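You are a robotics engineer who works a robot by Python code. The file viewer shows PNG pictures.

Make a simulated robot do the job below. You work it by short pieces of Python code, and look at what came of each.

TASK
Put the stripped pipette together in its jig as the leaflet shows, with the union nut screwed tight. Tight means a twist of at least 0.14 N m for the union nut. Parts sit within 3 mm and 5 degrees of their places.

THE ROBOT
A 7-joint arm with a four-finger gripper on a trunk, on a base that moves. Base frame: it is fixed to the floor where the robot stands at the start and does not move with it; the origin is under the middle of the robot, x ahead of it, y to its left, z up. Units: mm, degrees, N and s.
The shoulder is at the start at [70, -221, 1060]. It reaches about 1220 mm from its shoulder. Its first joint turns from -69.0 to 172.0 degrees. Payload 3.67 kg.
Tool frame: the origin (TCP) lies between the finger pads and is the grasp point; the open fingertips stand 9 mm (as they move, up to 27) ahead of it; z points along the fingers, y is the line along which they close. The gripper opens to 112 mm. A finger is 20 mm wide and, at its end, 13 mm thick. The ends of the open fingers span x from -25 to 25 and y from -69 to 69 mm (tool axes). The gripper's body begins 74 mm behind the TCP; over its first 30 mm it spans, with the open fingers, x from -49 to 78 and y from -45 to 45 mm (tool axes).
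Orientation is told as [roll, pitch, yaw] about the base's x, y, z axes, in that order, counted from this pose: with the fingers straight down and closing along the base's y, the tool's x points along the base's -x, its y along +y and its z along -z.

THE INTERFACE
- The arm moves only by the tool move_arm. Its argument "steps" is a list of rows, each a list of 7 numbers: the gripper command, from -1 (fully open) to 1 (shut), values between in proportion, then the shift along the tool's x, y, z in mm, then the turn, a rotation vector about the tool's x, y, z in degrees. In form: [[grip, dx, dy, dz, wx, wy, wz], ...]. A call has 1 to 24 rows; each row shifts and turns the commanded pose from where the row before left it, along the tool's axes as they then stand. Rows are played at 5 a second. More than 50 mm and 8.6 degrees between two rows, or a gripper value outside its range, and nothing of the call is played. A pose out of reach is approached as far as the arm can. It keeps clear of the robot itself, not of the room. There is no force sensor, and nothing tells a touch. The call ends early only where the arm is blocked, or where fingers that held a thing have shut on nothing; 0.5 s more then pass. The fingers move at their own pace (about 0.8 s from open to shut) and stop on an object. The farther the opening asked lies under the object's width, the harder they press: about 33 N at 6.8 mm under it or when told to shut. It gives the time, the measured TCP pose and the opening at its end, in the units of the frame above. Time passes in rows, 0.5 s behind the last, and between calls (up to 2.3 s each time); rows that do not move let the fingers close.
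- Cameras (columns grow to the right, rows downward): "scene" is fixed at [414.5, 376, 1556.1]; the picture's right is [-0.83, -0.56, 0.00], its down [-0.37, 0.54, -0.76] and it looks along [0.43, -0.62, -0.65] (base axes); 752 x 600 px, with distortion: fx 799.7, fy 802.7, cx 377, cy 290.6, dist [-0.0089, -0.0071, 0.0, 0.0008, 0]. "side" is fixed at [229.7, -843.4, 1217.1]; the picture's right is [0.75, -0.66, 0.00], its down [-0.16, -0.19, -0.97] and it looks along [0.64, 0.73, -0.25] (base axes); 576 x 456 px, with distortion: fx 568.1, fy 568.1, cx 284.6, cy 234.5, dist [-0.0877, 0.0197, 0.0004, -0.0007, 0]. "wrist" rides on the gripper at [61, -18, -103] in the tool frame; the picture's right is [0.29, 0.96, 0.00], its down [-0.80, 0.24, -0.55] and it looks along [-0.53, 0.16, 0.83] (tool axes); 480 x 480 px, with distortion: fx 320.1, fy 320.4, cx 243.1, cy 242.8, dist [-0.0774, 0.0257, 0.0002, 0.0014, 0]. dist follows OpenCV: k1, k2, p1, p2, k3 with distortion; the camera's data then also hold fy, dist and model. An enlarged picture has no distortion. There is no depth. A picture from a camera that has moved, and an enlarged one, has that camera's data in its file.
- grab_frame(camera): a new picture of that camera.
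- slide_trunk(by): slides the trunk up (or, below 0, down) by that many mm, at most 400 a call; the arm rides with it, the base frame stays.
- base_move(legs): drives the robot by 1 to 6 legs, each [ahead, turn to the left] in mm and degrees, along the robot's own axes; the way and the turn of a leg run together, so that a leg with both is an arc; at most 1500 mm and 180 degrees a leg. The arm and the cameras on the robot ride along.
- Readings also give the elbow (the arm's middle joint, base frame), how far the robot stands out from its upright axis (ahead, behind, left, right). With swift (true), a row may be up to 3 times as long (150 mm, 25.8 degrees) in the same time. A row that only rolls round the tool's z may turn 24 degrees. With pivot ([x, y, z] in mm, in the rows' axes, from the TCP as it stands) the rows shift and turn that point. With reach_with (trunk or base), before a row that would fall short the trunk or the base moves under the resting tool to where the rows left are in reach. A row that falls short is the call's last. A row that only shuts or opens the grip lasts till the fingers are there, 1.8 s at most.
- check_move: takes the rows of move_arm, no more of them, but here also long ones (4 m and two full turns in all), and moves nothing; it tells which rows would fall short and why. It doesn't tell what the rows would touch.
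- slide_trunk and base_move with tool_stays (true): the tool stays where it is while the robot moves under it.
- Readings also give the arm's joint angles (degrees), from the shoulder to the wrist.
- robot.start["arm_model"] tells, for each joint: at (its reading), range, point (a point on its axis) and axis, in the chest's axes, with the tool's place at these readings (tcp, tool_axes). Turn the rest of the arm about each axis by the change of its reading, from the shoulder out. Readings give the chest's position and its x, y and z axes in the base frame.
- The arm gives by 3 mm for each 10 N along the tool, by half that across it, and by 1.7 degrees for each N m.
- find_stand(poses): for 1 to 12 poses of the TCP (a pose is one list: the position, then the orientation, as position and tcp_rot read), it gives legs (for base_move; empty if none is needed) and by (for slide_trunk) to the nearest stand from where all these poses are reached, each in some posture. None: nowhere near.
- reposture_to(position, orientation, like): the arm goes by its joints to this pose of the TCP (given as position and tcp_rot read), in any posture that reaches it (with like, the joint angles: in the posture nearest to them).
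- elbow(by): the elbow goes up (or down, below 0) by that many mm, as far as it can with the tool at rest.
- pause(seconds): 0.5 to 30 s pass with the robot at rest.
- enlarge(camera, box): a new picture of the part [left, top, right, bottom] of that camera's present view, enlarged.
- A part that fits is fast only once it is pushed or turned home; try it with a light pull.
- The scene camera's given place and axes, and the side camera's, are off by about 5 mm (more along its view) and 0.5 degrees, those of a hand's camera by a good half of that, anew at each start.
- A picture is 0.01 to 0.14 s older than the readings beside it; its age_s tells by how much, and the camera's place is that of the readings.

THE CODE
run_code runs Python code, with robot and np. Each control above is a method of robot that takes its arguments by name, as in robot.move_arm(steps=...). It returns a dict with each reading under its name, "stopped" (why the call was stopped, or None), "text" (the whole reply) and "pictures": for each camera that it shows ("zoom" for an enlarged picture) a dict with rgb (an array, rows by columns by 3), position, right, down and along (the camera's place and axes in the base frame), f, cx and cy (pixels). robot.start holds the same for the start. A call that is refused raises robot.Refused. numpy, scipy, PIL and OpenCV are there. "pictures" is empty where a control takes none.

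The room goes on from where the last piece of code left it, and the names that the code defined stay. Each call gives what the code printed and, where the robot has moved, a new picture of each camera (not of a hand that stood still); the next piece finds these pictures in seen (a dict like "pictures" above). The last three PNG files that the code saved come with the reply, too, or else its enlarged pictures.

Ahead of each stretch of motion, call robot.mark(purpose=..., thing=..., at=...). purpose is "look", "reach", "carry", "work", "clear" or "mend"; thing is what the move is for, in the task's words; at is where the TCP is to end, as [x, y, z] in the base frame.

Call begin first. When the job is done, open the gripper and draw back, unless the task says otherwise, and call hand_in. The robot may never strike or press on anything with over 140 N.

Request:
begin()

```text
The code runs in /workdir/runs/start0.
t: 0.0
position: [541.5, -495.8, 1200.8]
tcp_rot: [0.0, 0.0, -0.1]
finger_gap: 111.8
joint angles: [169.6, -5.2, -38.0, 107.0, 11.3, -68.3, -41.3]
elbow: [191.6, -197.8, 1569.3]
trunk travel left (down, up): [-508.0, 332.0]
robot x, y, heading: [-2.9, 1.6, 0.1]
stands out: [607.0, 280.0, 300.0, 573.0]
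chest position: [0.7, -1.4, 1059.6]
chest axes: [[1.0, 0.0, -0.0001], [0.0, 1.0, 0.0004], [0.0001, -0.0004, 1.0]]
at 0 s; pictures: scene, wrist, side
```

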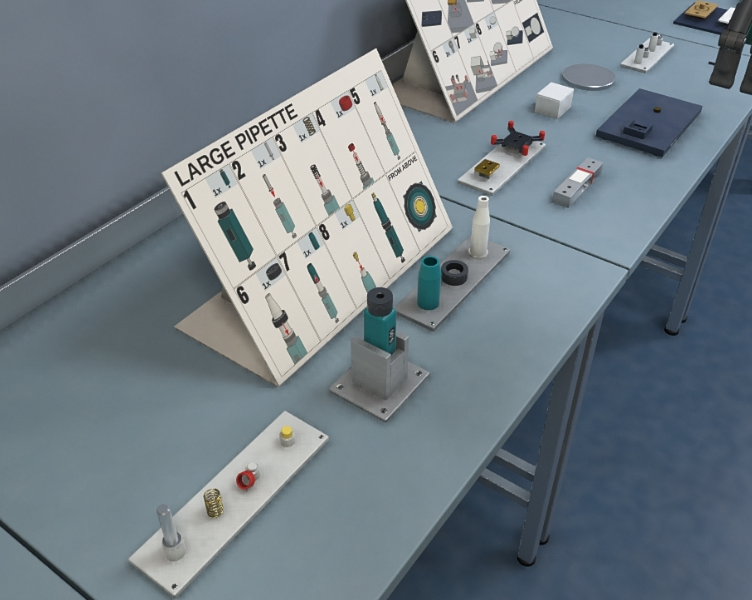

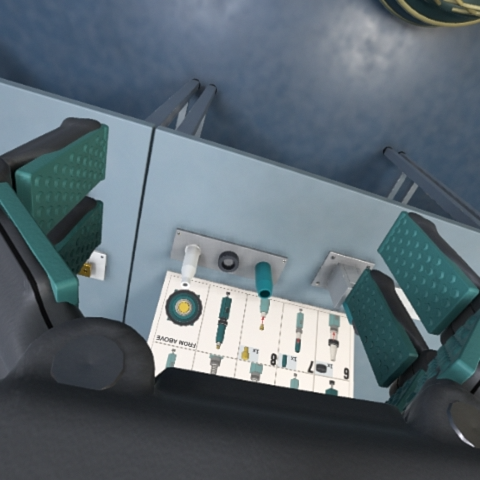

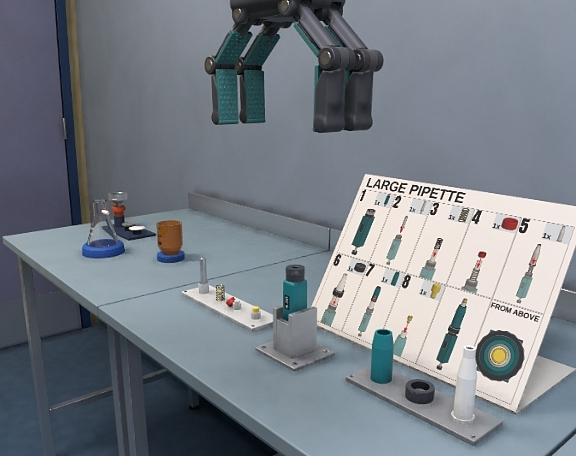

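```python
from PIL import Image
import cv2
def zoom(cam, box, name):
    r = robot.enlarge(camera=cam, box=box)
    p = r['pictures']['zoom']
    Image.fromarray(p['rgb']).save(name)
    return p
print(robot.start.keys())
print(robot.start['arm_model'])
z1=zoom('side',[340,170,576,330],'a.png')
z2=zoom('side',[310,250,546,410],'b.png')
z3=zoom('scene',[160,40,460,390],'c.png')
print({k:(v if k!='rgb' else v.shape) for k,v in z1.items()})
```

```text
dict_keys(['stopped', 'text', 't', 'position', 'tcp_rot', 'finger_gap', 'joint angles', 'elbow', 'trunk travel left (down, up)', 'robot x, y, heading', 'stands out', 'chest position', 'chest axes', 'pictures', 'arm_model'])
{'at': [169.6, -5.18, -38.01, 106.97, 11.25, -68.3, -41.29], 'range': [[-66.0, 170.0], [-23.0, 147.0], [-147.0, 147.0], [2.0, 144.0], [-164.0, 164.0], [-115.0, 115.0], [-172.0, 172.0]], 'point': [[69.9, -135.8, 0.1], [69.9, -221.1, 0.2], [97.9, -207.0, 153.0], [192.0, -196.4, 506.3], [314.0, -293.9, 482.9], [541.9, -494.1, 362.4], [541.9, -494.1, 307.4]], 'axis': [[0.0, -1.0, 0.0004], [0.9836, -0.0001, -0.1805], [0.1797, 0.0906, 0.9795], [0.5929, 0.7846, -0.1814], [0.6983, -0.6131, -0.3693], [-0.6598, -0.7515, 0.0001], [0.0004, -0.0004, -1.0]], 'slides': [False, False, False, False, False, False, False], 'tcp': [542.0, -494.2, 140.9], 'tool_axes': [[-1.0, -0.0001, -0.0004], [-0.0001, 1.0, -0.0004], [0.0004, -0.0004, -1.0]]}
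{'position': array([ 229.7, -843.4, 1217.1]), 'right': array([ 0.7513, -0.66  ,  0.    ]), 'down': array([-0.1637, -0.1863, -0.9688]), 'along': array([ 0.6394,  0.7278, -0.248 ]), 'f': 1342.6, 'cx': -131.2, 'cy': 189.7, 'age_s': 0.097, 'rgb': (454, 576, 3)}
at 0 s; pictures: a.png, b.png, c.png
```

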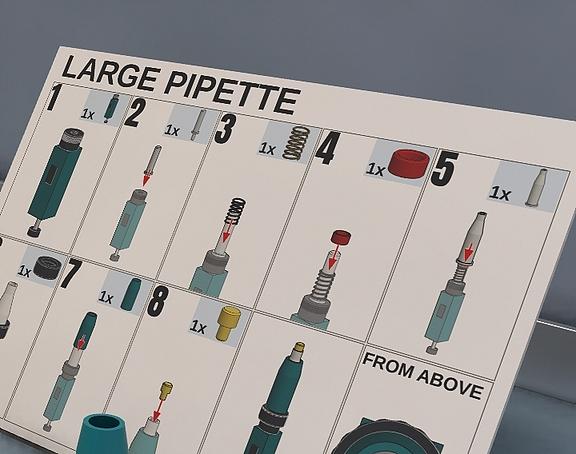

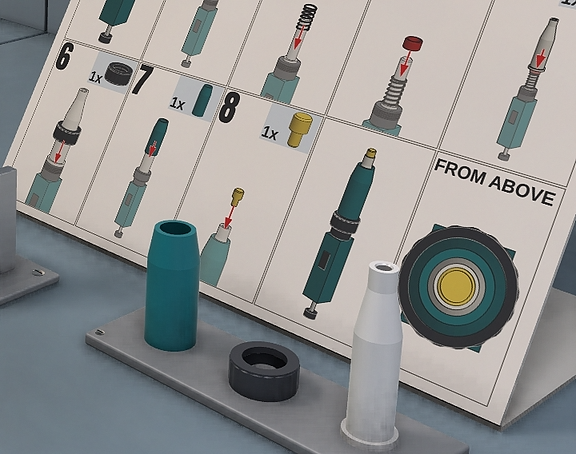

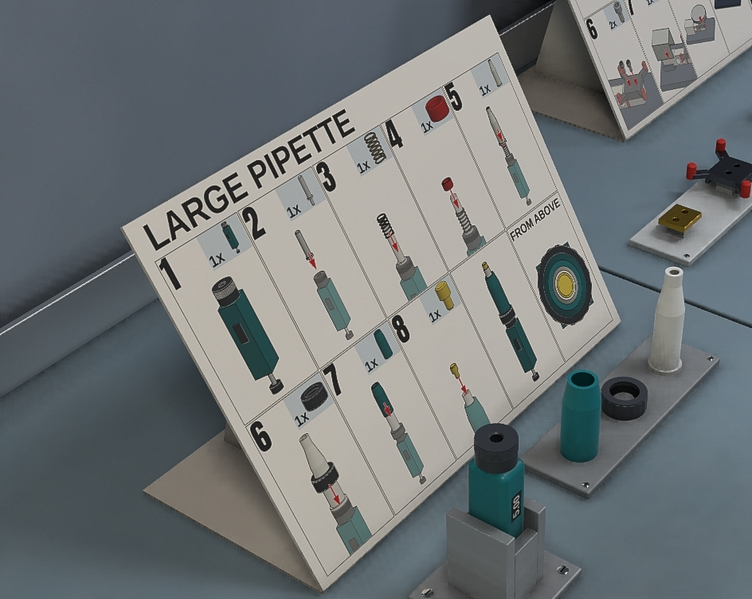

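```python
z1=zoom('side',[350,188,446,264],'a.png')
z2=zoom('side',[415,198,511,298],'b.png')
z3=zoom('side',[480,208,576,308],'c.png')
```

```text
at 0 s; pictures: a.png, b.png, c.png
```

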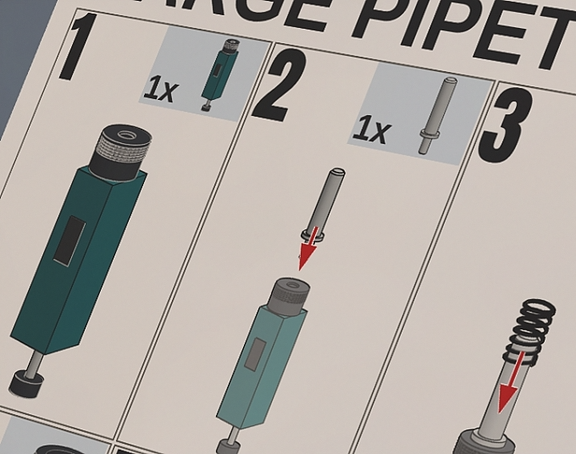

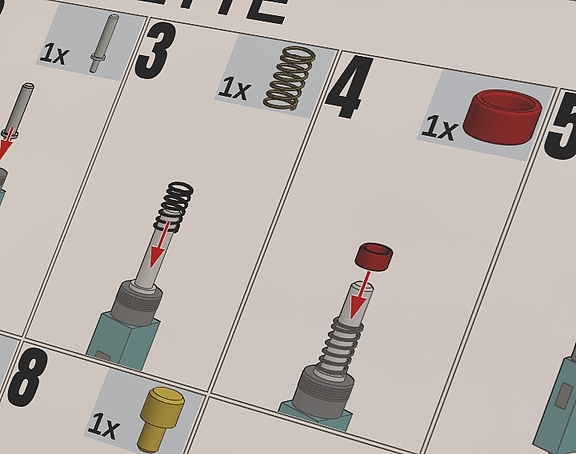

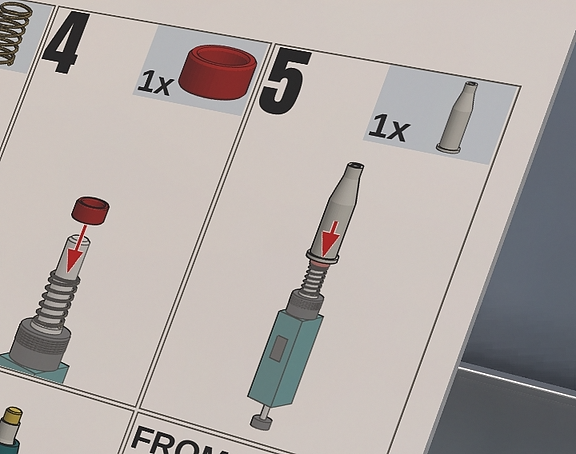

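```python
z1=zoom('side',[312,250,412,346],'a.png')
z2=zoom('side',[380,270,490,370],'b.png')
z3=zoom('side',[450,300,550,390],'c.png')
```

```text
at 0 s; pictures: a.png, b.png, c.png
```

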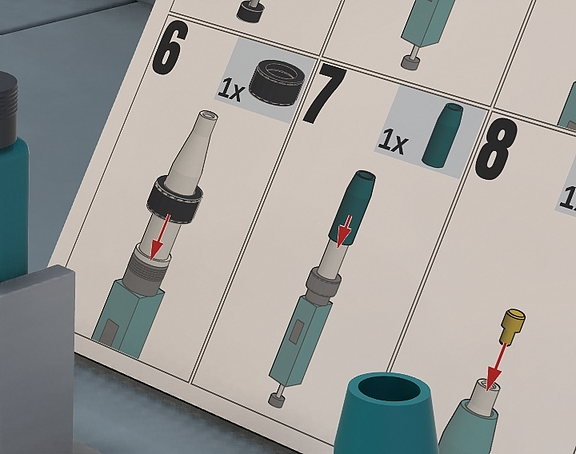

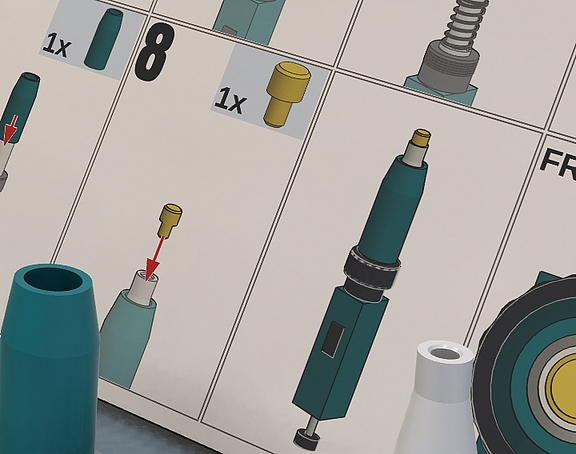

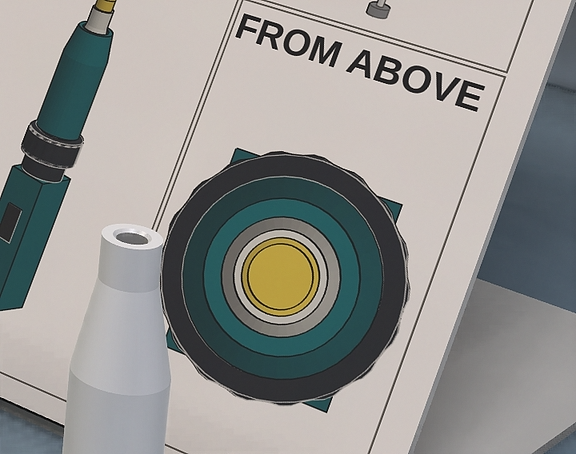

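```python
sA=zoom('scene',[125,470,275,590],'a.png')
sB=zoom('scene',[205,405,330,505],'b.png')
sC=zoom('scene',[310,275,460,425],'c.png')
```

```text
at 0 s; pictures: a.png, b.png, c.png
```

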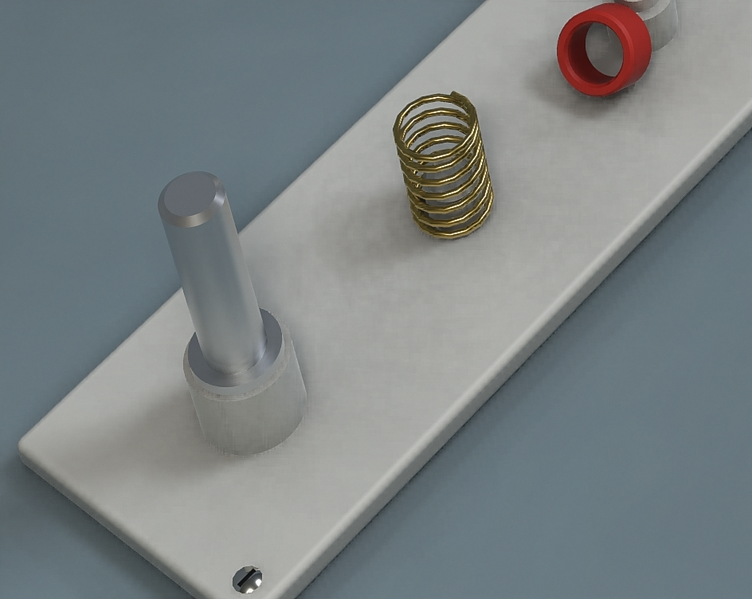

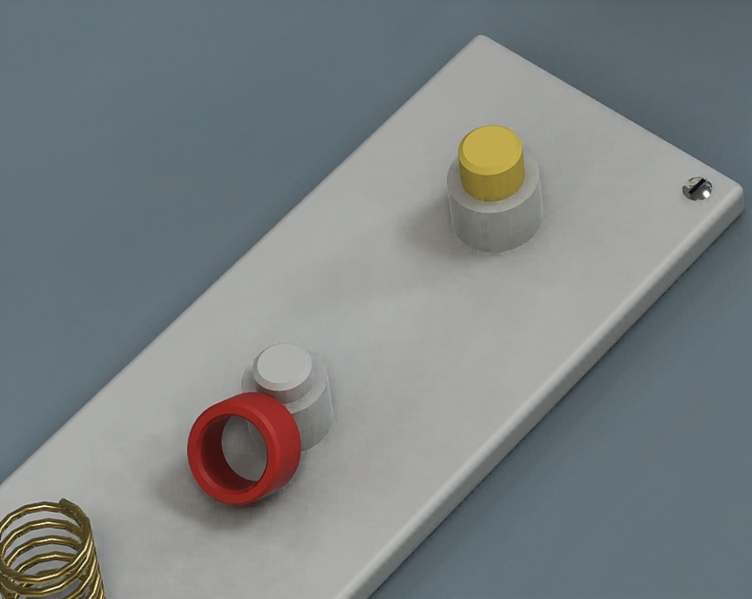

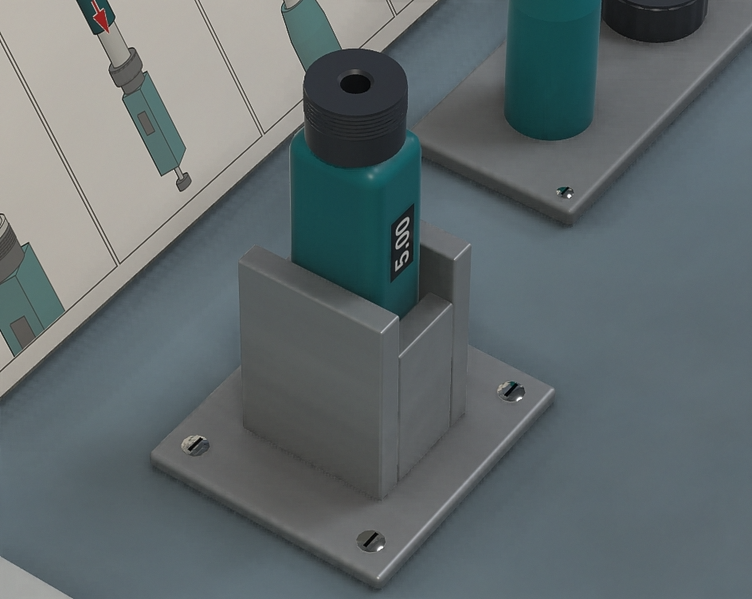

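```python
dA=zoom('side',[180,250,280,335],'a.png')
dB=zoom('side',[235,255,365,375],'b.png')
dC=zoom('side',[340,320,510,450],'c.png')
for p in (sA,sB,sC,dA,dB,dC): print(p['f'],p['cx'],p['cy'],p['rgb'].shape)
```

```text
3979.3 1259.2 -890.0 (599, 752, 3)
4792.3 1033.2 -683.3 (599, 752, 3)
3205.6 344.0 62.1 (599, 752, 3)
3016.8 579.4 -82.3 (454, 576, 3)
2134.1 229.3 -77.2 (454, 576, 3)
1858.9 -181.9 -275.1 (454, 576, 3)
at 0 s; pictures: a.png, b.png, c.png
```

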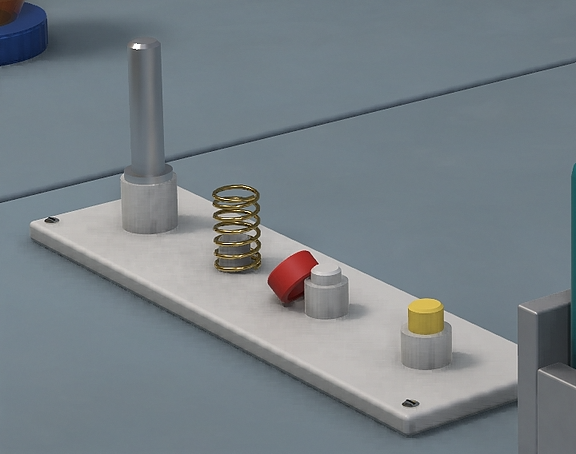

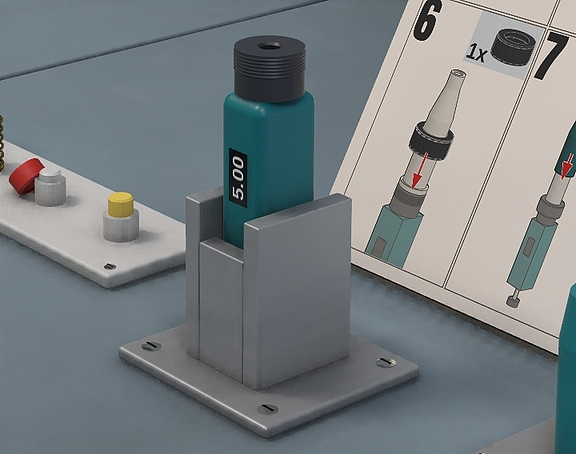

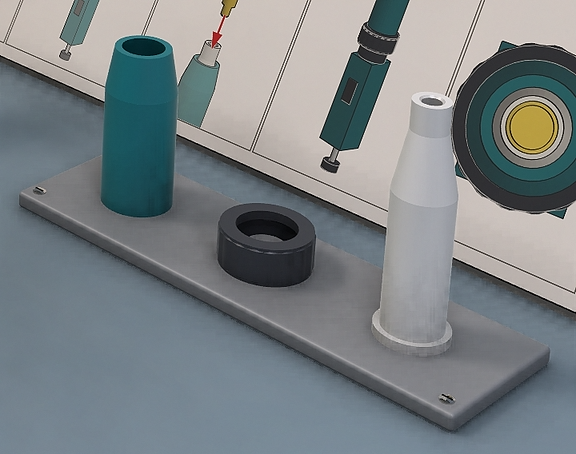

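```python
sD=zoom('scene',[385,185,525,335],'a.png')
sE=zoom('scene',[215,450,280,505],'b.png')
dD=zoom('side',[210,280,266,324],'c.png')
for p in (sD,sE,dD): print(p['f'],p['cx'],p['cy'],p['rgb'].shape)
print({k:(v if k!='rgb' else v.shape) for k,v in robot.start['pictures']['wrist'].items()})
print({k:(v if k!='rgb' else v.shape) for k,v in robot.start['pictures']['scene'].items()})
```

```text
3205.6 63.2 421.5 (599, 752, 3)
8716.0 1789.8 -1732.1 (599, 752, 3)
5823.9 767.0 -466.5 (454, 576, 3)
{'position': array([ 482.3, -513.4, 1305.4]), 'right': array([-2.874e-01,  9.578e-01,  1.000e-04]), 'down': array([0.7976, 0.2393, 0.5536]), 'along': array([ 0.5302,  0.1591, -0.8328]), 'f': 320.1, 'cx': 243.1, 'cy': 242.8, 'fy': 320.4, 'dist': array([-0.0774,  0.0257,  0.0002,  0.0014,  0.    ]), 'model': 'radial', 'age_s': 0.03, 'rgb': (480, 480, 3)}
{'position': array([ 414.5,  376. , 1556.1]), 'right': array([-0.8251, -0.5649,  0.    ]), 'down': array([-0.3698,  0.5402, -0.7559]), 'along': array([ 0.4271, -0.6238, -0.6546]), 'f': 799.7, 'cx': 377.0, 'cy': 290.6, 'fy': 802.7, 'dist': array([-0.0089, -0.0071,  0.    ,  0.0008,  0.    ]), 'model': 'radial', 'age_s': 0.05, 'rgb': (600, 752, 3)}
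at 0 s; pictures: a.png, b.png, c.png
```

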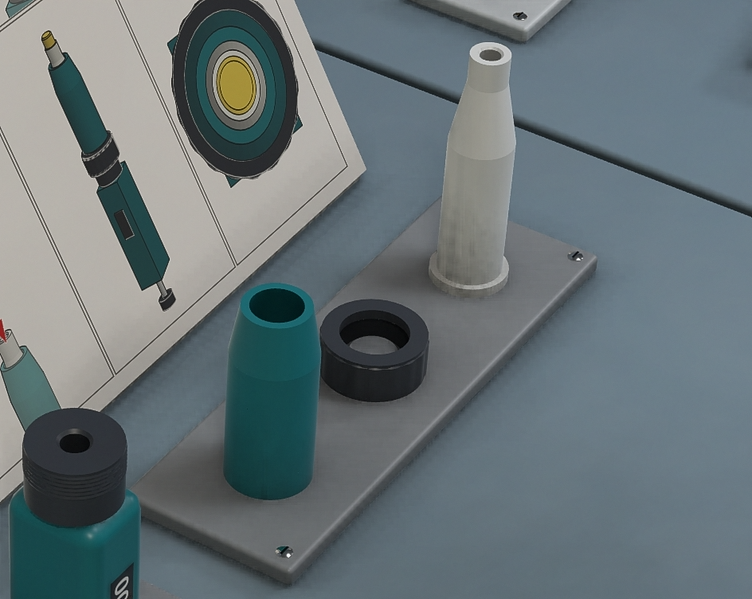

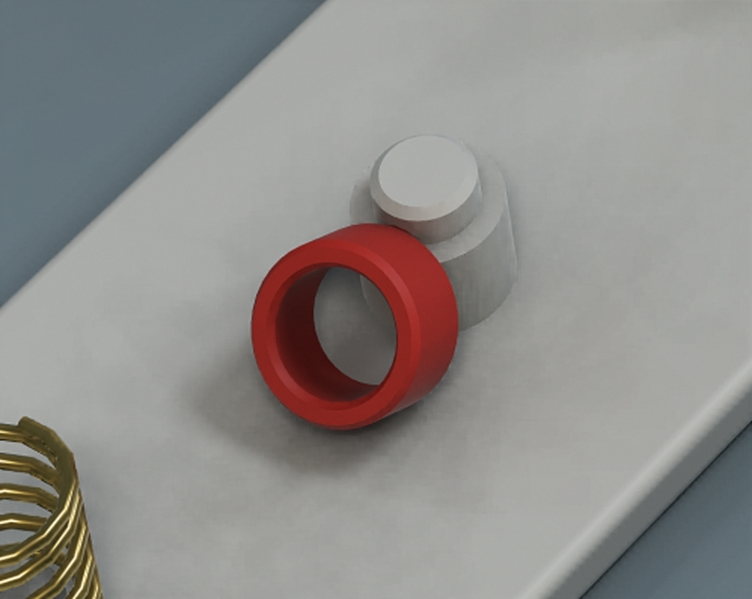

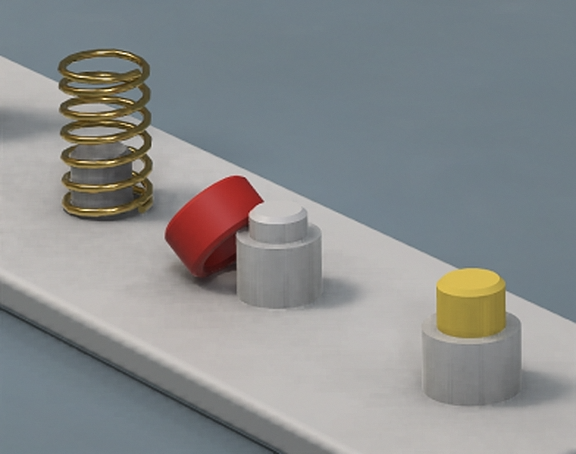

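```python
from scipy.spatial.transform import Rotation as Rot
from scipy.optimize import least_squares
np.set_printoptions(precision=2,suppress=True,linewidth=150)
def ray(p,uv):
    if 'dist' in p and p.get('dist') is not None:
        K=np.array([[p['f'],0,p['cx']],[0,p.get('fy',p['f']),p['cy']],[0,0,1]])
        x,y=cv2.undistortPoints(np.array([[uv]],float),K,np.array(p['dist']))[0,0]
    else:
        x=(uv[0]-p['cx'])/p['f']; y=(uv[1]-p['cy'])/p['f']
    d=np.array(p['along'])+x*np.array(p['right'])+y*np.array(p['down'])
    return np.array(p['position'],float), d/np.linalg.norm(d)
def proj(p,X):
    X=np.atleast_2d(X)-np.array(p['position'])
    z=X@p['along']; x=X@p['right']/z; y=X@p['down']/z
    if p.get('dist') is not None:
        k1,k2,p1,p2,k3=p['dist']; r2=x*x+y*y; k=1+k1*r2+k2*r2**2
        x,y=x*k+2*p1*x*y+p2*(r2+2*x*x), y*k+p1*(r2+2*y*y)+2*p2*x*y
    return np.stack([p['f']*x+p['cx'],p.get('fy',p['f'])*y+p['cy']],-1)
def tri(*obs):
    A=np.zeros((3,3));b=np.zeros(3);rs=[ray(p,uv) for p,uv in obs]
    for o,d in rs:
        M=np.eye(3)-np.outer(d,d);A+=M;b+=M@o
    X=np.linalg.solve(A,b)
    return X,[round(float(np.linalg.norm(np.cross(X-o,d))),2) for o,d in rs]
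C={
'jig_s1':[(sC,(371,541)),(dB,(151,346))],
'jig_s2':[(sC,(511,391)),(dB,(267,409))],
'hole':[(sC,(355,81)),(dB,(269,46))],
'pist_top':[(sA,(190,194)),(dA,(144,42))],
'yel_top':[(sB,(491,148)),(dD,(471,279))],
'peg_top':[(sE,(425,171)),(dD,(278,210))],
'trayA_s1':[(sA,(248,579)),(dA,(52,219))],
'trayA_s2':[(sB,(697,188)),(dA,(410,403))],
'sleeve_top':[(sD,(277,305)),(dC,(143,46))],
'nut_top':[(sD,(374,332)),(dC,(267,226))],
'cone_top':[(sD,(490,54)),(dC,(432,101))],
'trayB_s1':[(sD,(284,551)),(dC,(40,189))],
'trayB_s2':[(sD,(575,256)),(dC,(447,398))],
'spring_top':[(sA,(435,128)),(dD,(105,66))],
}
for k,v in C.items(): print(k,*tri(*v))
wA=zoom('wrist',[160,210,300,320],'a.png')
wB=zoom('wrist',[290,230,390,320],'b.png')
```

```text
jig_s1 [ 776.6  -165.76  799.17] [2.14, 2.14]
jig_s2 [ 774.88 -243.91  799.08] [2.37, 2.37]
hole [ 810.13 -206.35  941.38] [1.76, 1.76]
pist_top [847.92 119.21 876.85] [0.71, 0.71]
yel_top [843.27 -61.09 821.57] [2.0, 2.0]
peg_top [844.68  -0.97 817.59] [1.54, 1.54]
trayA_s1 [820.01 148.59 801.84] [1.26, 1.26]
trayA_s2 [814.54 -88.24 801.34] [1.82, 1.82]
sleeve_top [ 836.36 -367.03  874.72] [2.8, 2.8]
nut_top [ 835.1  -437.12  816.61] [3.22, 3.22]
cone_top [ 833.54 -507.69  899.81] [3.29, 3.29]
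trayB_s1 [ 809.35 -333.12  800.96] [3.09, 3.09]
trayB_s2 [ 804.68 -539.72  799.93] [3.86, 3.86]
spring_top [847.49  59.4  829.68] [1.58, 1.58]
at 0 s; pictures: a.png, b.png
```

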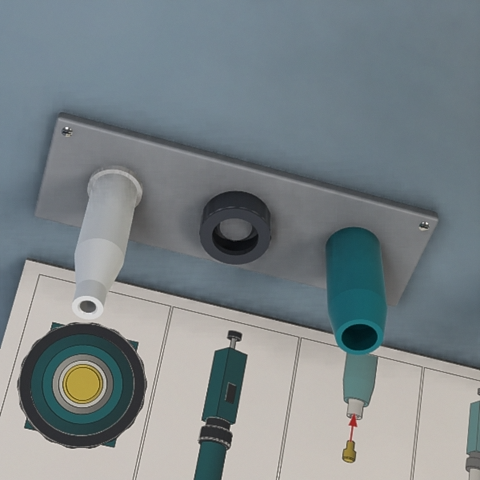

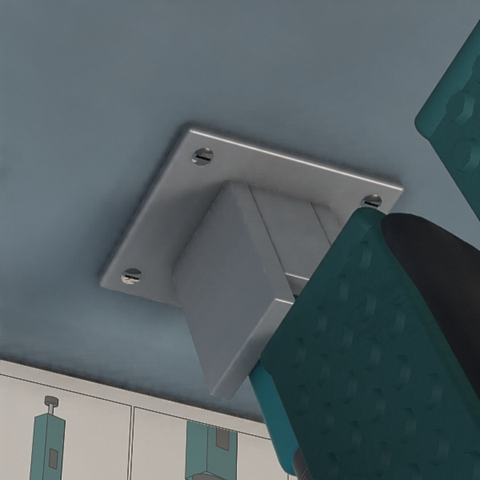

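```python
gA=zoom('side',[195,0,395,150],'a.png')
gB=zoom('scene',[652,0,752,100],'b.png')
Image.fromarray(robot.start['pictures']['wrist']['rgb']).resize((960,960),Image.LANCZOS).save('c.png')
```

```text
at 0 s; pictures: a.png, b.png, c.png
```

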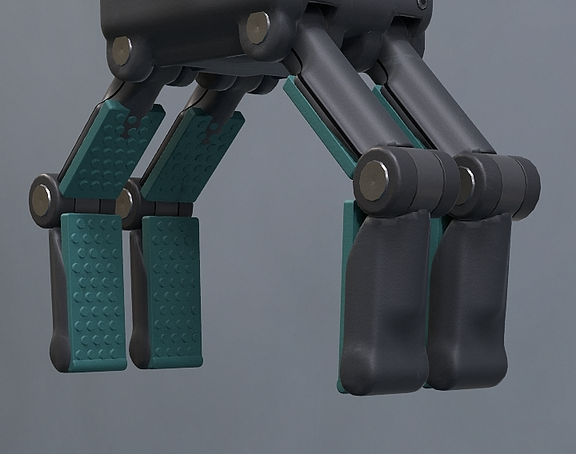

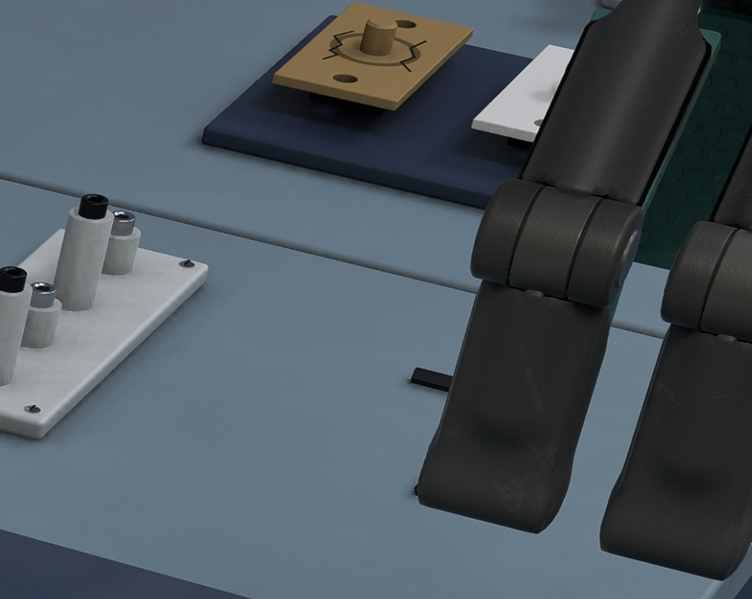

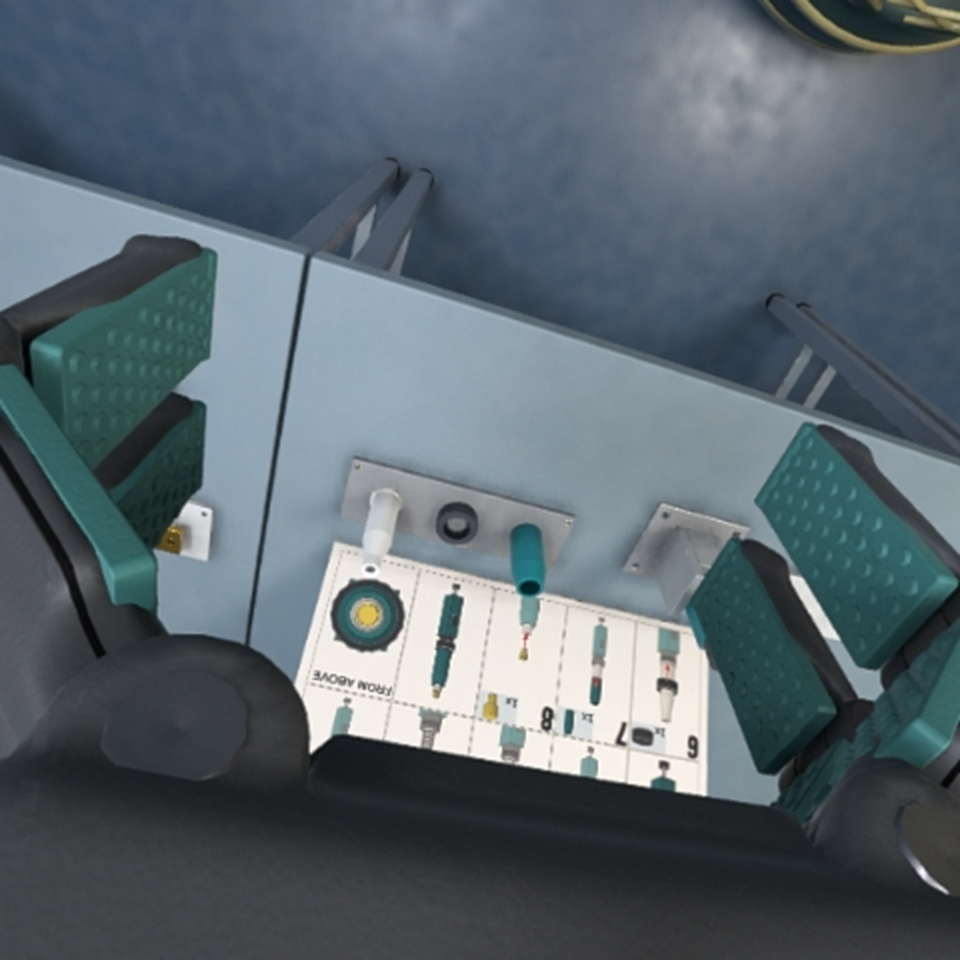

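```python
wP1=zoom('wrist',[0,110,160,270],'a.png')
wP2=zoom('wrist',[330,200,480,350],'b.png')
gP=zoom('side',[200,55,296,131],'c.png')
for p in (wP1,wP2): print({k:(v if k!='rgb' else v.shape) for k,v in p.items()})
S0=robot.start['pictures']['scene'];D0=robot.start['pictures']['side'];W0=robot.start['pictures']['wrist']
print('leaf top L',tri((S0,(162,172)),(D0,(364,174))))
print('leaf bot R',tri((S0,(453,229)),(D0,(515,412))))
print('leaf bot R',tri((S0,(453,229)),(W0,(166,271))))
def onz(p,uv,z):
    o,d=ray(p,uv); return o+d*(z-o[2])/d[2]
print(onz(S0,(279,386),794))
print('table edge',onz(S0,(630,271),793),onz(S0,(385,598),793))
```

```text
{'position': array([ 482.3, -513.4, 1305.4]), 'right': array([-0.29,  0.96,  0.  ]), 'down': array([0.8 , 0.24, 0.55]), 'along': array([ 0.53,  0.16, -0.83]), 'f': 891.6, 'cx': 712.9, 'cy': 394.9, 'age_s': 0.03, 'rgb': (480, 480, 3)}
{'position': array([ 482.3, -513.4, 1305.4]), 'right': array([-0.29,  0.96,  0.  ]), 'down': array([0.8 , 0.24, 0.55]), 'along': array([ 0.53,  0.16, -0.83]), 'f': 966.0, 'cx': -263.8, 'cy': 138.5, 'age_s': 0.03, 'rgb': (480, 480, 3)}
leaf top L (array([1059.77, -129.57, 1059.24]), [0.53, 0.53])
leaf bot R (array([ 900.5 , -546.51,  795.5 ]), [4.94, 4.94])
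leaf bot R (array([ 903.78, -545.17,  798.73]), [9.14, 9.14])
[ 910.27 -125.9   794.  ]
table edge [ 624.48 -602.57  793.  ] [638.39  34.87 793.  ]
at 0 s; pictures: a.png, b.png, c.png
```

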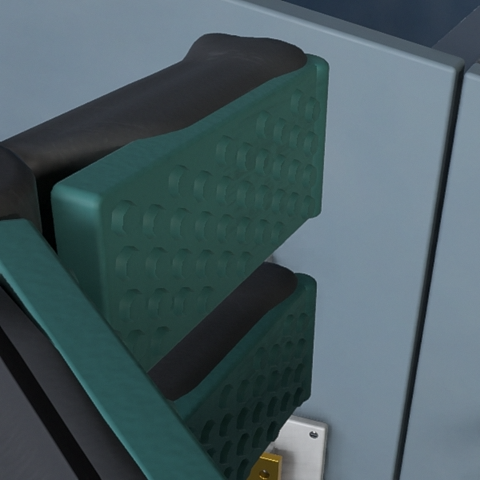

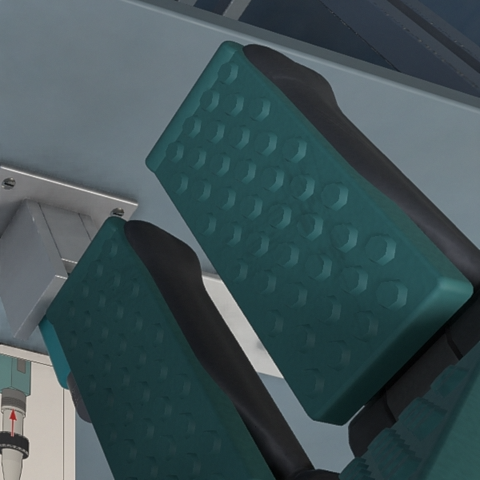

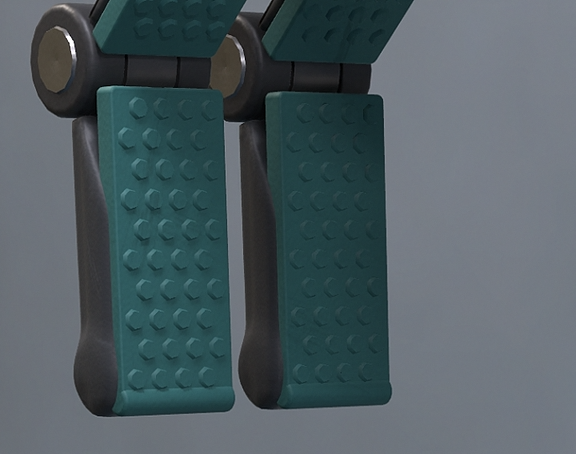

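```python
R0=np.diag([-1.,1,-1])
def rpy2R(rpy): return Rot.from_euler('xyz',rpy,degrees=True).as_matrix()@R0
def R2rpy(R): return Rot.from_matrix(R@R0.T).as_euler('xyz',degrees=True)
st=robot.start
P=np.array(st['position']);R=rpy2R(st['tcp_rot'])
np.set_printoptions(precision=4)
print(R.T@(W0['position']-P), R.T@W0['right'],R.T@W0['down'],R.T@W0['along'])
np.set_printoptions(precision=2)
def intool(p):
    q=dict(p); q['position']=np.array([61,-18,-103.]); 
    for k in('right','down','along'): q[k]=R.T@W0[k]
    return q
def onplane(p,uv,ax,val):
    o,d=ray(p,uv); return o+d*(val-o[ax])/d[ax]
for uv in [(329,62),(321,214),(317,278),(311,396),(100,192)]: print(onplane(intool(wP1),uv,1,-55.9))
for uv in [(222,42),(146,165),(108,218),(44,316),(437,281),(308,417)]: print(onplane(intool(wP2),uv,1,55.9))
for uv in [(112,88),(222,91),(275,94),(383,97),(122,414),(233,409),(285,407),(390,403)]:
    print(onplane(gP,uv,1,P[1]+55.9)-P)
```

```text
[  59.1692  -17.7033 -104.6   ] [ 0.2891  0.9573 -0.0001] [-0.7972  0.2407 -0.5536] [-0.5299  0.16    0.8328]
[ 21.47 -55.9   12.19]
[  0.37 -55.9   12.71]
[ -9.76 -55.9   12.7 ]
[-31.41 -55.9   13.3 ]
[ 23.48 -55.9  -37.26]
[24.5 55.9  3.3]
[ 5.63 55.9   2.49]
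[-4.27 55.9   3.1 ]
[-23.79  55.9    3.08]
[ 24.65  55.9  -40.64]
[  6.36  55.9  -40.51]
[-30.96  55.9   33.08]
[-11.71  55.9   33.1 ]
[-2.07 55.9  32.9 ]
[18.36 55.9  32.9 ]
[-30.81  55.9  -12.1 ]
[-10.87  55.9  -12.14]
[ -1.15  55.9  -12.21]
[ 19.22  55.9  -12.36]
at 0 s; pictures: none, as the robot has not moved
```

```python
Wm_p=np.array([61,-18,-103.]); Wm_R=np.stack([R.T@W0[k] for k in('right','down','along')],1)
u,_,vt=np.linalg.svd(Wm_R);Wm_R=u@vt
def camR(p):
    M=np.stack([p['right'],p['down'],p['along']],1);u,_,vt=np.linalg.svd(M);return u@vt
FIX={'scene':(S0['position'].copy(),camR(S0)),'side':(D0['position'].copy(),camR(D0))}
def norm_xy(p,uv):
    o,d=ray(p,uv); v=np.linalg.solve(np.stack([p['right'],p['down'],p['along']],1),d); return v[:2]/v[2]
def which(p):
    for k in FIX:
        if np.allclose(p['position'],FIX[k][0],atol=20): return k
    return 'wrist'
OBS=[]  # (cam, stop, name, xy, sigma)
STOPS={0:(P.copy(),R.copy())}
FS={'scene':800,'side':568,'wrist':320}
def add(name,p,uv,stop=0,s=0.3):
    c=which(p); OBS.append((c,stop,name,norm_xy(p,uv),s/FS[c]))
WP={};TP={}
for k,v in C.items():
    WP[k]=tri(*v)[0]
    for p,uv in v: add(k,p,uv,s=0.3 if k!='spring_top' else 1)
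for k,p,uv in [('trayB_s2',wA,(67,131)),('trayB_s1',wA,(424,226)),('cone_top',wA,(87,306)),('nut_top',wA,(235,235)),('sleeve_top',wA,(359,337)),('jig_s2',wB,(203,157)),('jig_s1',wB,(371,202))]: add(k,p,uv)
WP['jig_s3']=tri((wB,(131,276)),(dB,(386,362)))[0]; add('jig_s3',wB,(131,276)); add('jig_s3',dB,(386,362))
WP['leafTL']=np.array([1059.77,-129.57,1059.24]); add('leafTL',S0,(162,172),s=1);add('leafTL',D0,(364,174),s=1)
# tool points (known)
for n,X,o in [('t1',(24.8,-55.9,9),[(wP1,(329,62))]),('t2',(5,-55.9,9),[(wP1,(321,214))]),('t3',(-5,-55.9,9),[(wP1,(317,278))]),('t4',(-24.8,-55.9,9),[(wP1,(311,396))]),('t5',(24.6,-55.9,-36),[(wP1,(100,192))]),
 ('t6',(24.8,55.9,9),[(wP2,(222,42)),(gP,(122,414))]),('t7',(5,55.9,9),[(wP2,(146,165)),(gP,(233,409))]),('t8',(-5,55.9,9),[(wP2,(108,218)),(gP,(285,407))]),('t9',(-24.8,55.9,9),[(wP2,(44,316)),(gP,(390,403))]),('t10',(24.6,55.9,-36),[(wP2,(437,281)),(gP,(112,88))]),('t11',(5,55.9,-36),[(wP2,(308,417)),(gP,(222,91))])]:
    TP[n]=np.array(X,float)
    for p,uv in o: add(n,p,uv,s=1.2 if which(p)=='wrist' else 0.6)
CAL={}
def BA(verbose=True):
    names=list(WP);stops=list(STOPS)
    x0=np.concatenate([np.zeros(18+6*len(stops))]+[WP[n] for n in names])
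    def unpack(x):
        cams={}
        for i,k in enumerate(FIX):
            d=x[6*i:6*i+6];cams[k]=(FIX[k][0]+FIX[k][1]@d[:3],FIX[k][1]@Rot.from_rotvec(d[3:],degrees=True).as_matrix())
        d=x[12:18];cams['wrist']=(Wm_p+d[:3],Wm_R@Rot.from_rotvec(d[3:],degrees=True).as_matrix())
        ss={}
        for i,s in enumerate(stops):
            d=x[18+6*i:24+6*i];ss[s]=(STOPS[s][0]+d[:3],Rot.from_rotvec(d[3:],degrees=True).as_matrix()@STOPS[s][1])
        pts=dict(zip(names,x[18+6*len(stops):].reshape(-1,3)))
        return cams,ss,pts
    def res(x):
        cams,ss,pts=unpack(x);r=[]
        for c,s,n,xy,sg in OBS:
            X=pts[n] if n in pts else ss[s][0]+ss[s][1]@TP[n]
            if c=='wrist': X=ss[s][1].T@(X-ss[s][0])
            v=cams[c][1].T@(X-cams[c][0]); r.append((v[:2]/v[2]-xy)/sg)
        pr=[5,5,8,.5,.5,.5]*2+[3,3,3,.3,.3,.3]+[.5,.5,.5,.1,.1,.1]*len(stops)
        return np.concatenate(r+[x[:len(pr)]/pr])
    sol=least_squares(res,x0,loss='soft_l1',f_scale=2)
    cams,ss,pts=unpack(sol.x);CAL.update(cams=cams,ss=ss);WP.update(pts)
    cov=np.linalg.inv(sol.jac.T@sol.jac);sd=np.sqrt(np.diag(cov))
    if verbose:
        print('cams',sol.x[:18].reshape(3,6));print('stops',sol.x[18:18+6*len(stops)].reshape(-1,6))
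        r=res(sol.x)[:2*len(OBS)].reshape(-1,2);print('rms',np.sqrt((r**2).mean()))
        for o,e in zip(OBS,r):
            if np.abs(e).max()>2: print('  big',o[:3],e)
        for n,s in zip(names,sd[18+6*len(stops):].reshape(-1,3)): print(n,pts[n],s)
BA()
```

```text
cams [[-1.36 -2.05  7.85  0.32 -0.01 -0.26]
 [ 3.54 -6.18  3.96 -0.27  0.01  0.44]
 [ 0.52 -1.2   2.87  0.21 -0.22 -0.04]]
stops [[-0.07  0.02 -0.04  0.02 -0.04  0.  ]]
rms 0.5520666900041241
  big ('wrist', 0, 't5') [2.96 2.51]
jig_s1 [ 778.95 -169.56  804.22] [2.66 3.11 3.26]
jig_s2 [ 777.47 -247.1   804.27] [2.6  2.73 3.23]
hole [ 813.25 -209.42  944.98] [2.59 2.69 2.46]
pist_top [849.7  113.51 880.66] [3.41 4.56 3.52]
yel_top [845.08 -65.48 825.9 ] [3.14 3.63 3.43]
peg_top [846.38  -5.87 822.01] [3.25 3.96 3.57]
trayA_s1 [821.23 142.37 806.6 ] [3.4  4.85 3.97]
trayA_s2 [816.53 -92.52 806.2 ] [2.97 3.5  3.45]
sleeve_top [ 839.43 -369.24  878.86] [2.8  2.13 2.85]
nut_top [ 837.8  -439.06  821.17] [2.93 2.04 3.29]
cone_top [ 837.18 -509.02  903.81] [2.84 1.71 2.79]
trayB_s1 [ 811.85 -335.72  805.83] [2.77 2.38 3.29]
trayB_s2 [ 807.83 -541.09  804.91] [2.86 1.88 3.48]
spring_top [848.96  54.1  833.84] [3.59 4.41 4.01]
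jig_s3 [ 845.63 -248.7   803.32] [3.42 3.17 3.74]
leafTL [1063.15 -133.15 1060.59] [4.54 3.47 2.99]
at 0 s; pictures: none, as the robot has not moved
```

```python
from scipy.spatial.transform import Slerp
CMD={'P':np.array([541.5,-495.8,1200.8]),'R':rpy2R([0,0,0]),'w':112.}
LOG=[]
def g_of(w): return float(np.clip(1-2*w/112,-1,1))
def rows_from(poses):
    rows=[];P,R=CMD['P'].copy(),CMD['R'].copy()
    for p,r,w in poses:
        rows.append([g_of(w)]+[float(a) for a in R.T@(p-P)]+[float(a) for a in Rot.from_matrix(R.T@r).as_rotvec(degrees=True)]);P,R=np.array(p,float),r
    return rows
def seg(a,b,n,ease=True):
    sl=Slerp([0,1],Rot.from_matrix([a[1],b[1]]));out=[]
    for i in range(1,n+1):
        t=i/n; s=(0.5*t+0.5*(3*t*t-2*t**3)) if ease else t
        out.append((np.array(a[0])*(1-s)+np.array(b[0])*s,sl(min(s,1)).as_matrix(),a[2]*(1-s)+b[2]*s))
    return out
def cur(): return (CMD['P'].copy(),CMD['R'].copy(),CMD['w'])
def play(poses,check=False,**kw):
    rows=rows_from(poses)
    if check:
        r=robot.check_move(steps=rows);print(r['text']);return r
    r=robot.move_arm(steps=rows,**kw)
    CMD['P'],CMD['R'],CMD['w']=np.array(poses[-1][0],float),poses[-1][1],poses[-1][2]
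    global last; last=r
    LOG.append((cur(),r['position'],r['tcp_rot'],r['finger_gap'],r['joint angles'],r['chest position'],r['chest axes']))
    print('stopped',r['stopped'],'t',r['t'],'cmd',CMD['P'],R2rpy(CMD['R']),'| meas-cmd',np.array(r['position'])-CMD['P'],'rot',r['tcp_rot'],'gap',r['finger_gap'],'\n  q',r['joint angles'],'chest',r['chest position'])
    return r
Rz0=rpy2R([0,0,0])
A=(np.array([720,-170,1070.]),Rz0,112.)
B=(np.array([849,113,945.]),Rz0,60.)
play(seg(cur(),A,11)+seg(A,B,10),check=True)
robot.mark(purpose='reach',thing='piston',at=[849,113,945])
r=play(seg(cur(),A,11))
print(r['text'])
```

```text
every row is in reach
stopped None t 2.7 cmd [ 720. -170. 1070.] [0. 0. 0.] | meas-cmd [1.3 1.4 0.2] rot [-0.1, 0.1, -0.1] gap 111.8 
  q [157.4, -12.1, -5.0, 100.9, 15.4, -58.1, -8.3] chest [0.1, -1.4, 1058.5]
t: 2.7
position: [721.3, -168.6, 1070.2]
tcp_rot: [-0.1, 0.1, -0.1]
finger_gap: 111.8
joint angles: [157.4, -12.1, -5.0, 100.9, 15.4, -58.1, -8.3]
elbow: [299.0, -115.6, 1516.0]
joints allow a turn about the tool's z of: [10.0, -220.0]
trunk travel left (down, up): [-508.0, 332.0]
robot x, y, heading: [-2.9, 1.6, 0.1]
stands out: [780.0, 280.0, 300.0, 302.0]
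chest position: [0.1, -1.4, 1058.5]
chest axes: [[1.0, -0.0001, 0.0], [0.0001, 1.0, 0.0007], [0.0, -0.0007, 1.0]]
at 3 s; pictures: scene, wrist, side
```

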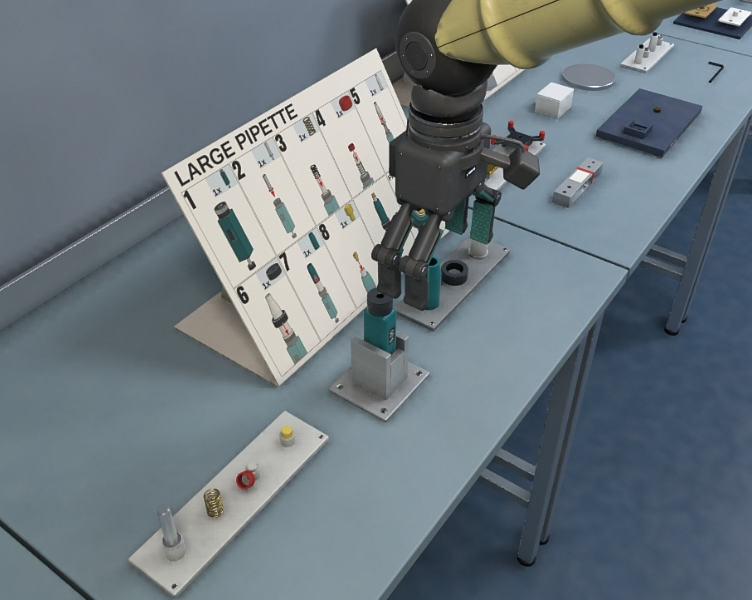

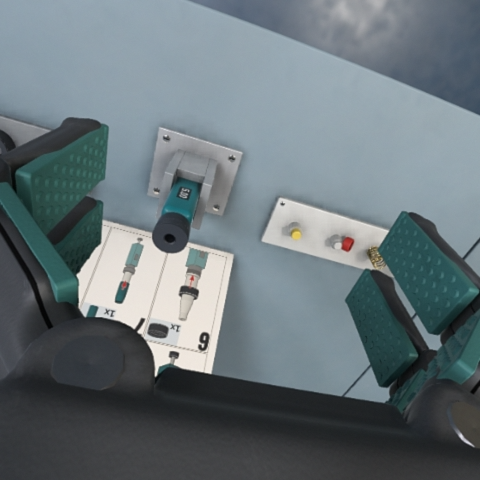

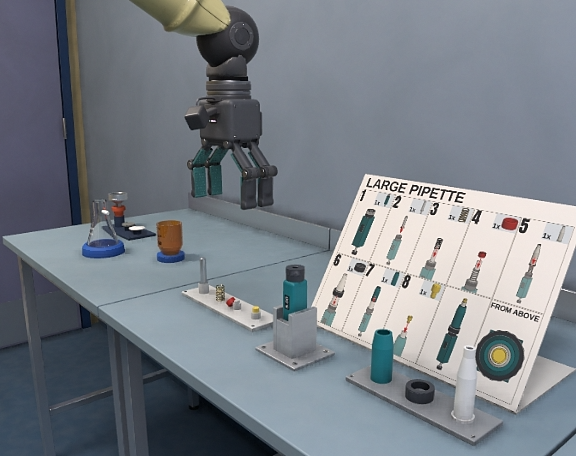

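```python
W1=seen['wrist'];print(W1['position'],W1['position']-np.array(last['position']), r['pictures']['wrist']['position'])
w1A=zoom('wrist',[130,120,265,255],'a.png')
w1B=zoom('wrist',[265,185,385,305],'b.png')
d1=zoom('side',[180,130,286,214],'c.png')
print(w1A['position'])
```

```text
Traceback (most recent call last):
  File "code13", line 2, in <module>
    W1=seen['wrist'];print(W1['position'],W1['position']-np.array(last['position']), r['pictures']['wrist']['position'])
                                                                                     ~~~~~~~~~~~~~^^^^^^^^^
KeyError: 'wrist'
at 3 s; pictures: none, as the robot has not moved
```

```python
s1=zoom('scene',[410,170,535,270],'a.png')
w1C=zoom('wrist',[315,215,371,271],'b.png')
d1b=zoom('side',[160,60,310,220],'c.png')
```

```text
at 3 s; pictures: a.png, b.png, c.png
```

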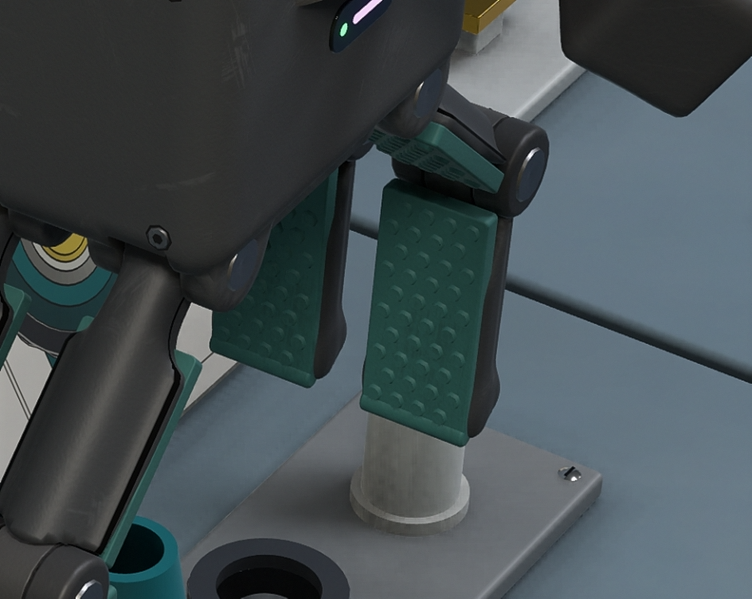

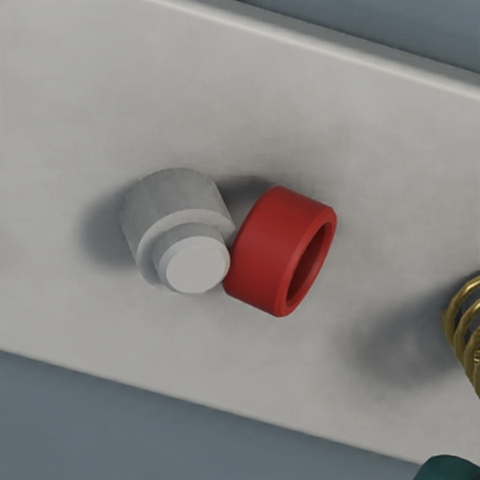

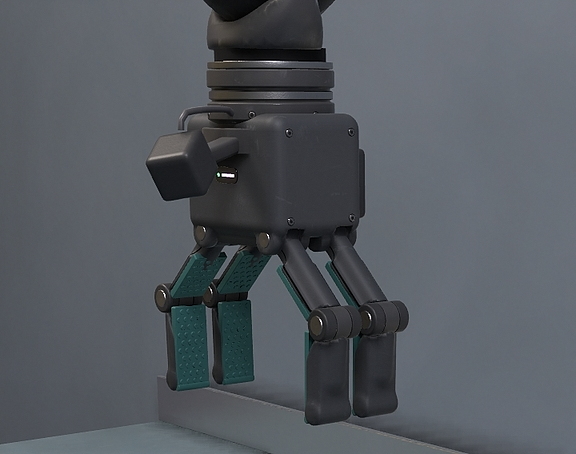

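```python
w1A=zoom('wrist',[130,120,265,255],'a.png')
w1B=zoom('wrist',[265,185,385,305],'b.png')
d1=zoom('side',[180,130,286,214],'c.png')
print(w1A['position'],w1A['position']-np.array(last['position']),w1A['position']-CMD['P'])
print(R2rpy(camR(w1A)@Wm_R.T))
```

```text
[ 662.  -187.3 1174.7] [-59.3 -18.7 104.5] [-58.  -17.3 104.7]
[-0.09 -0.01 -0.05]
at 3 s; pictures: a.png, b.png, c.png
```

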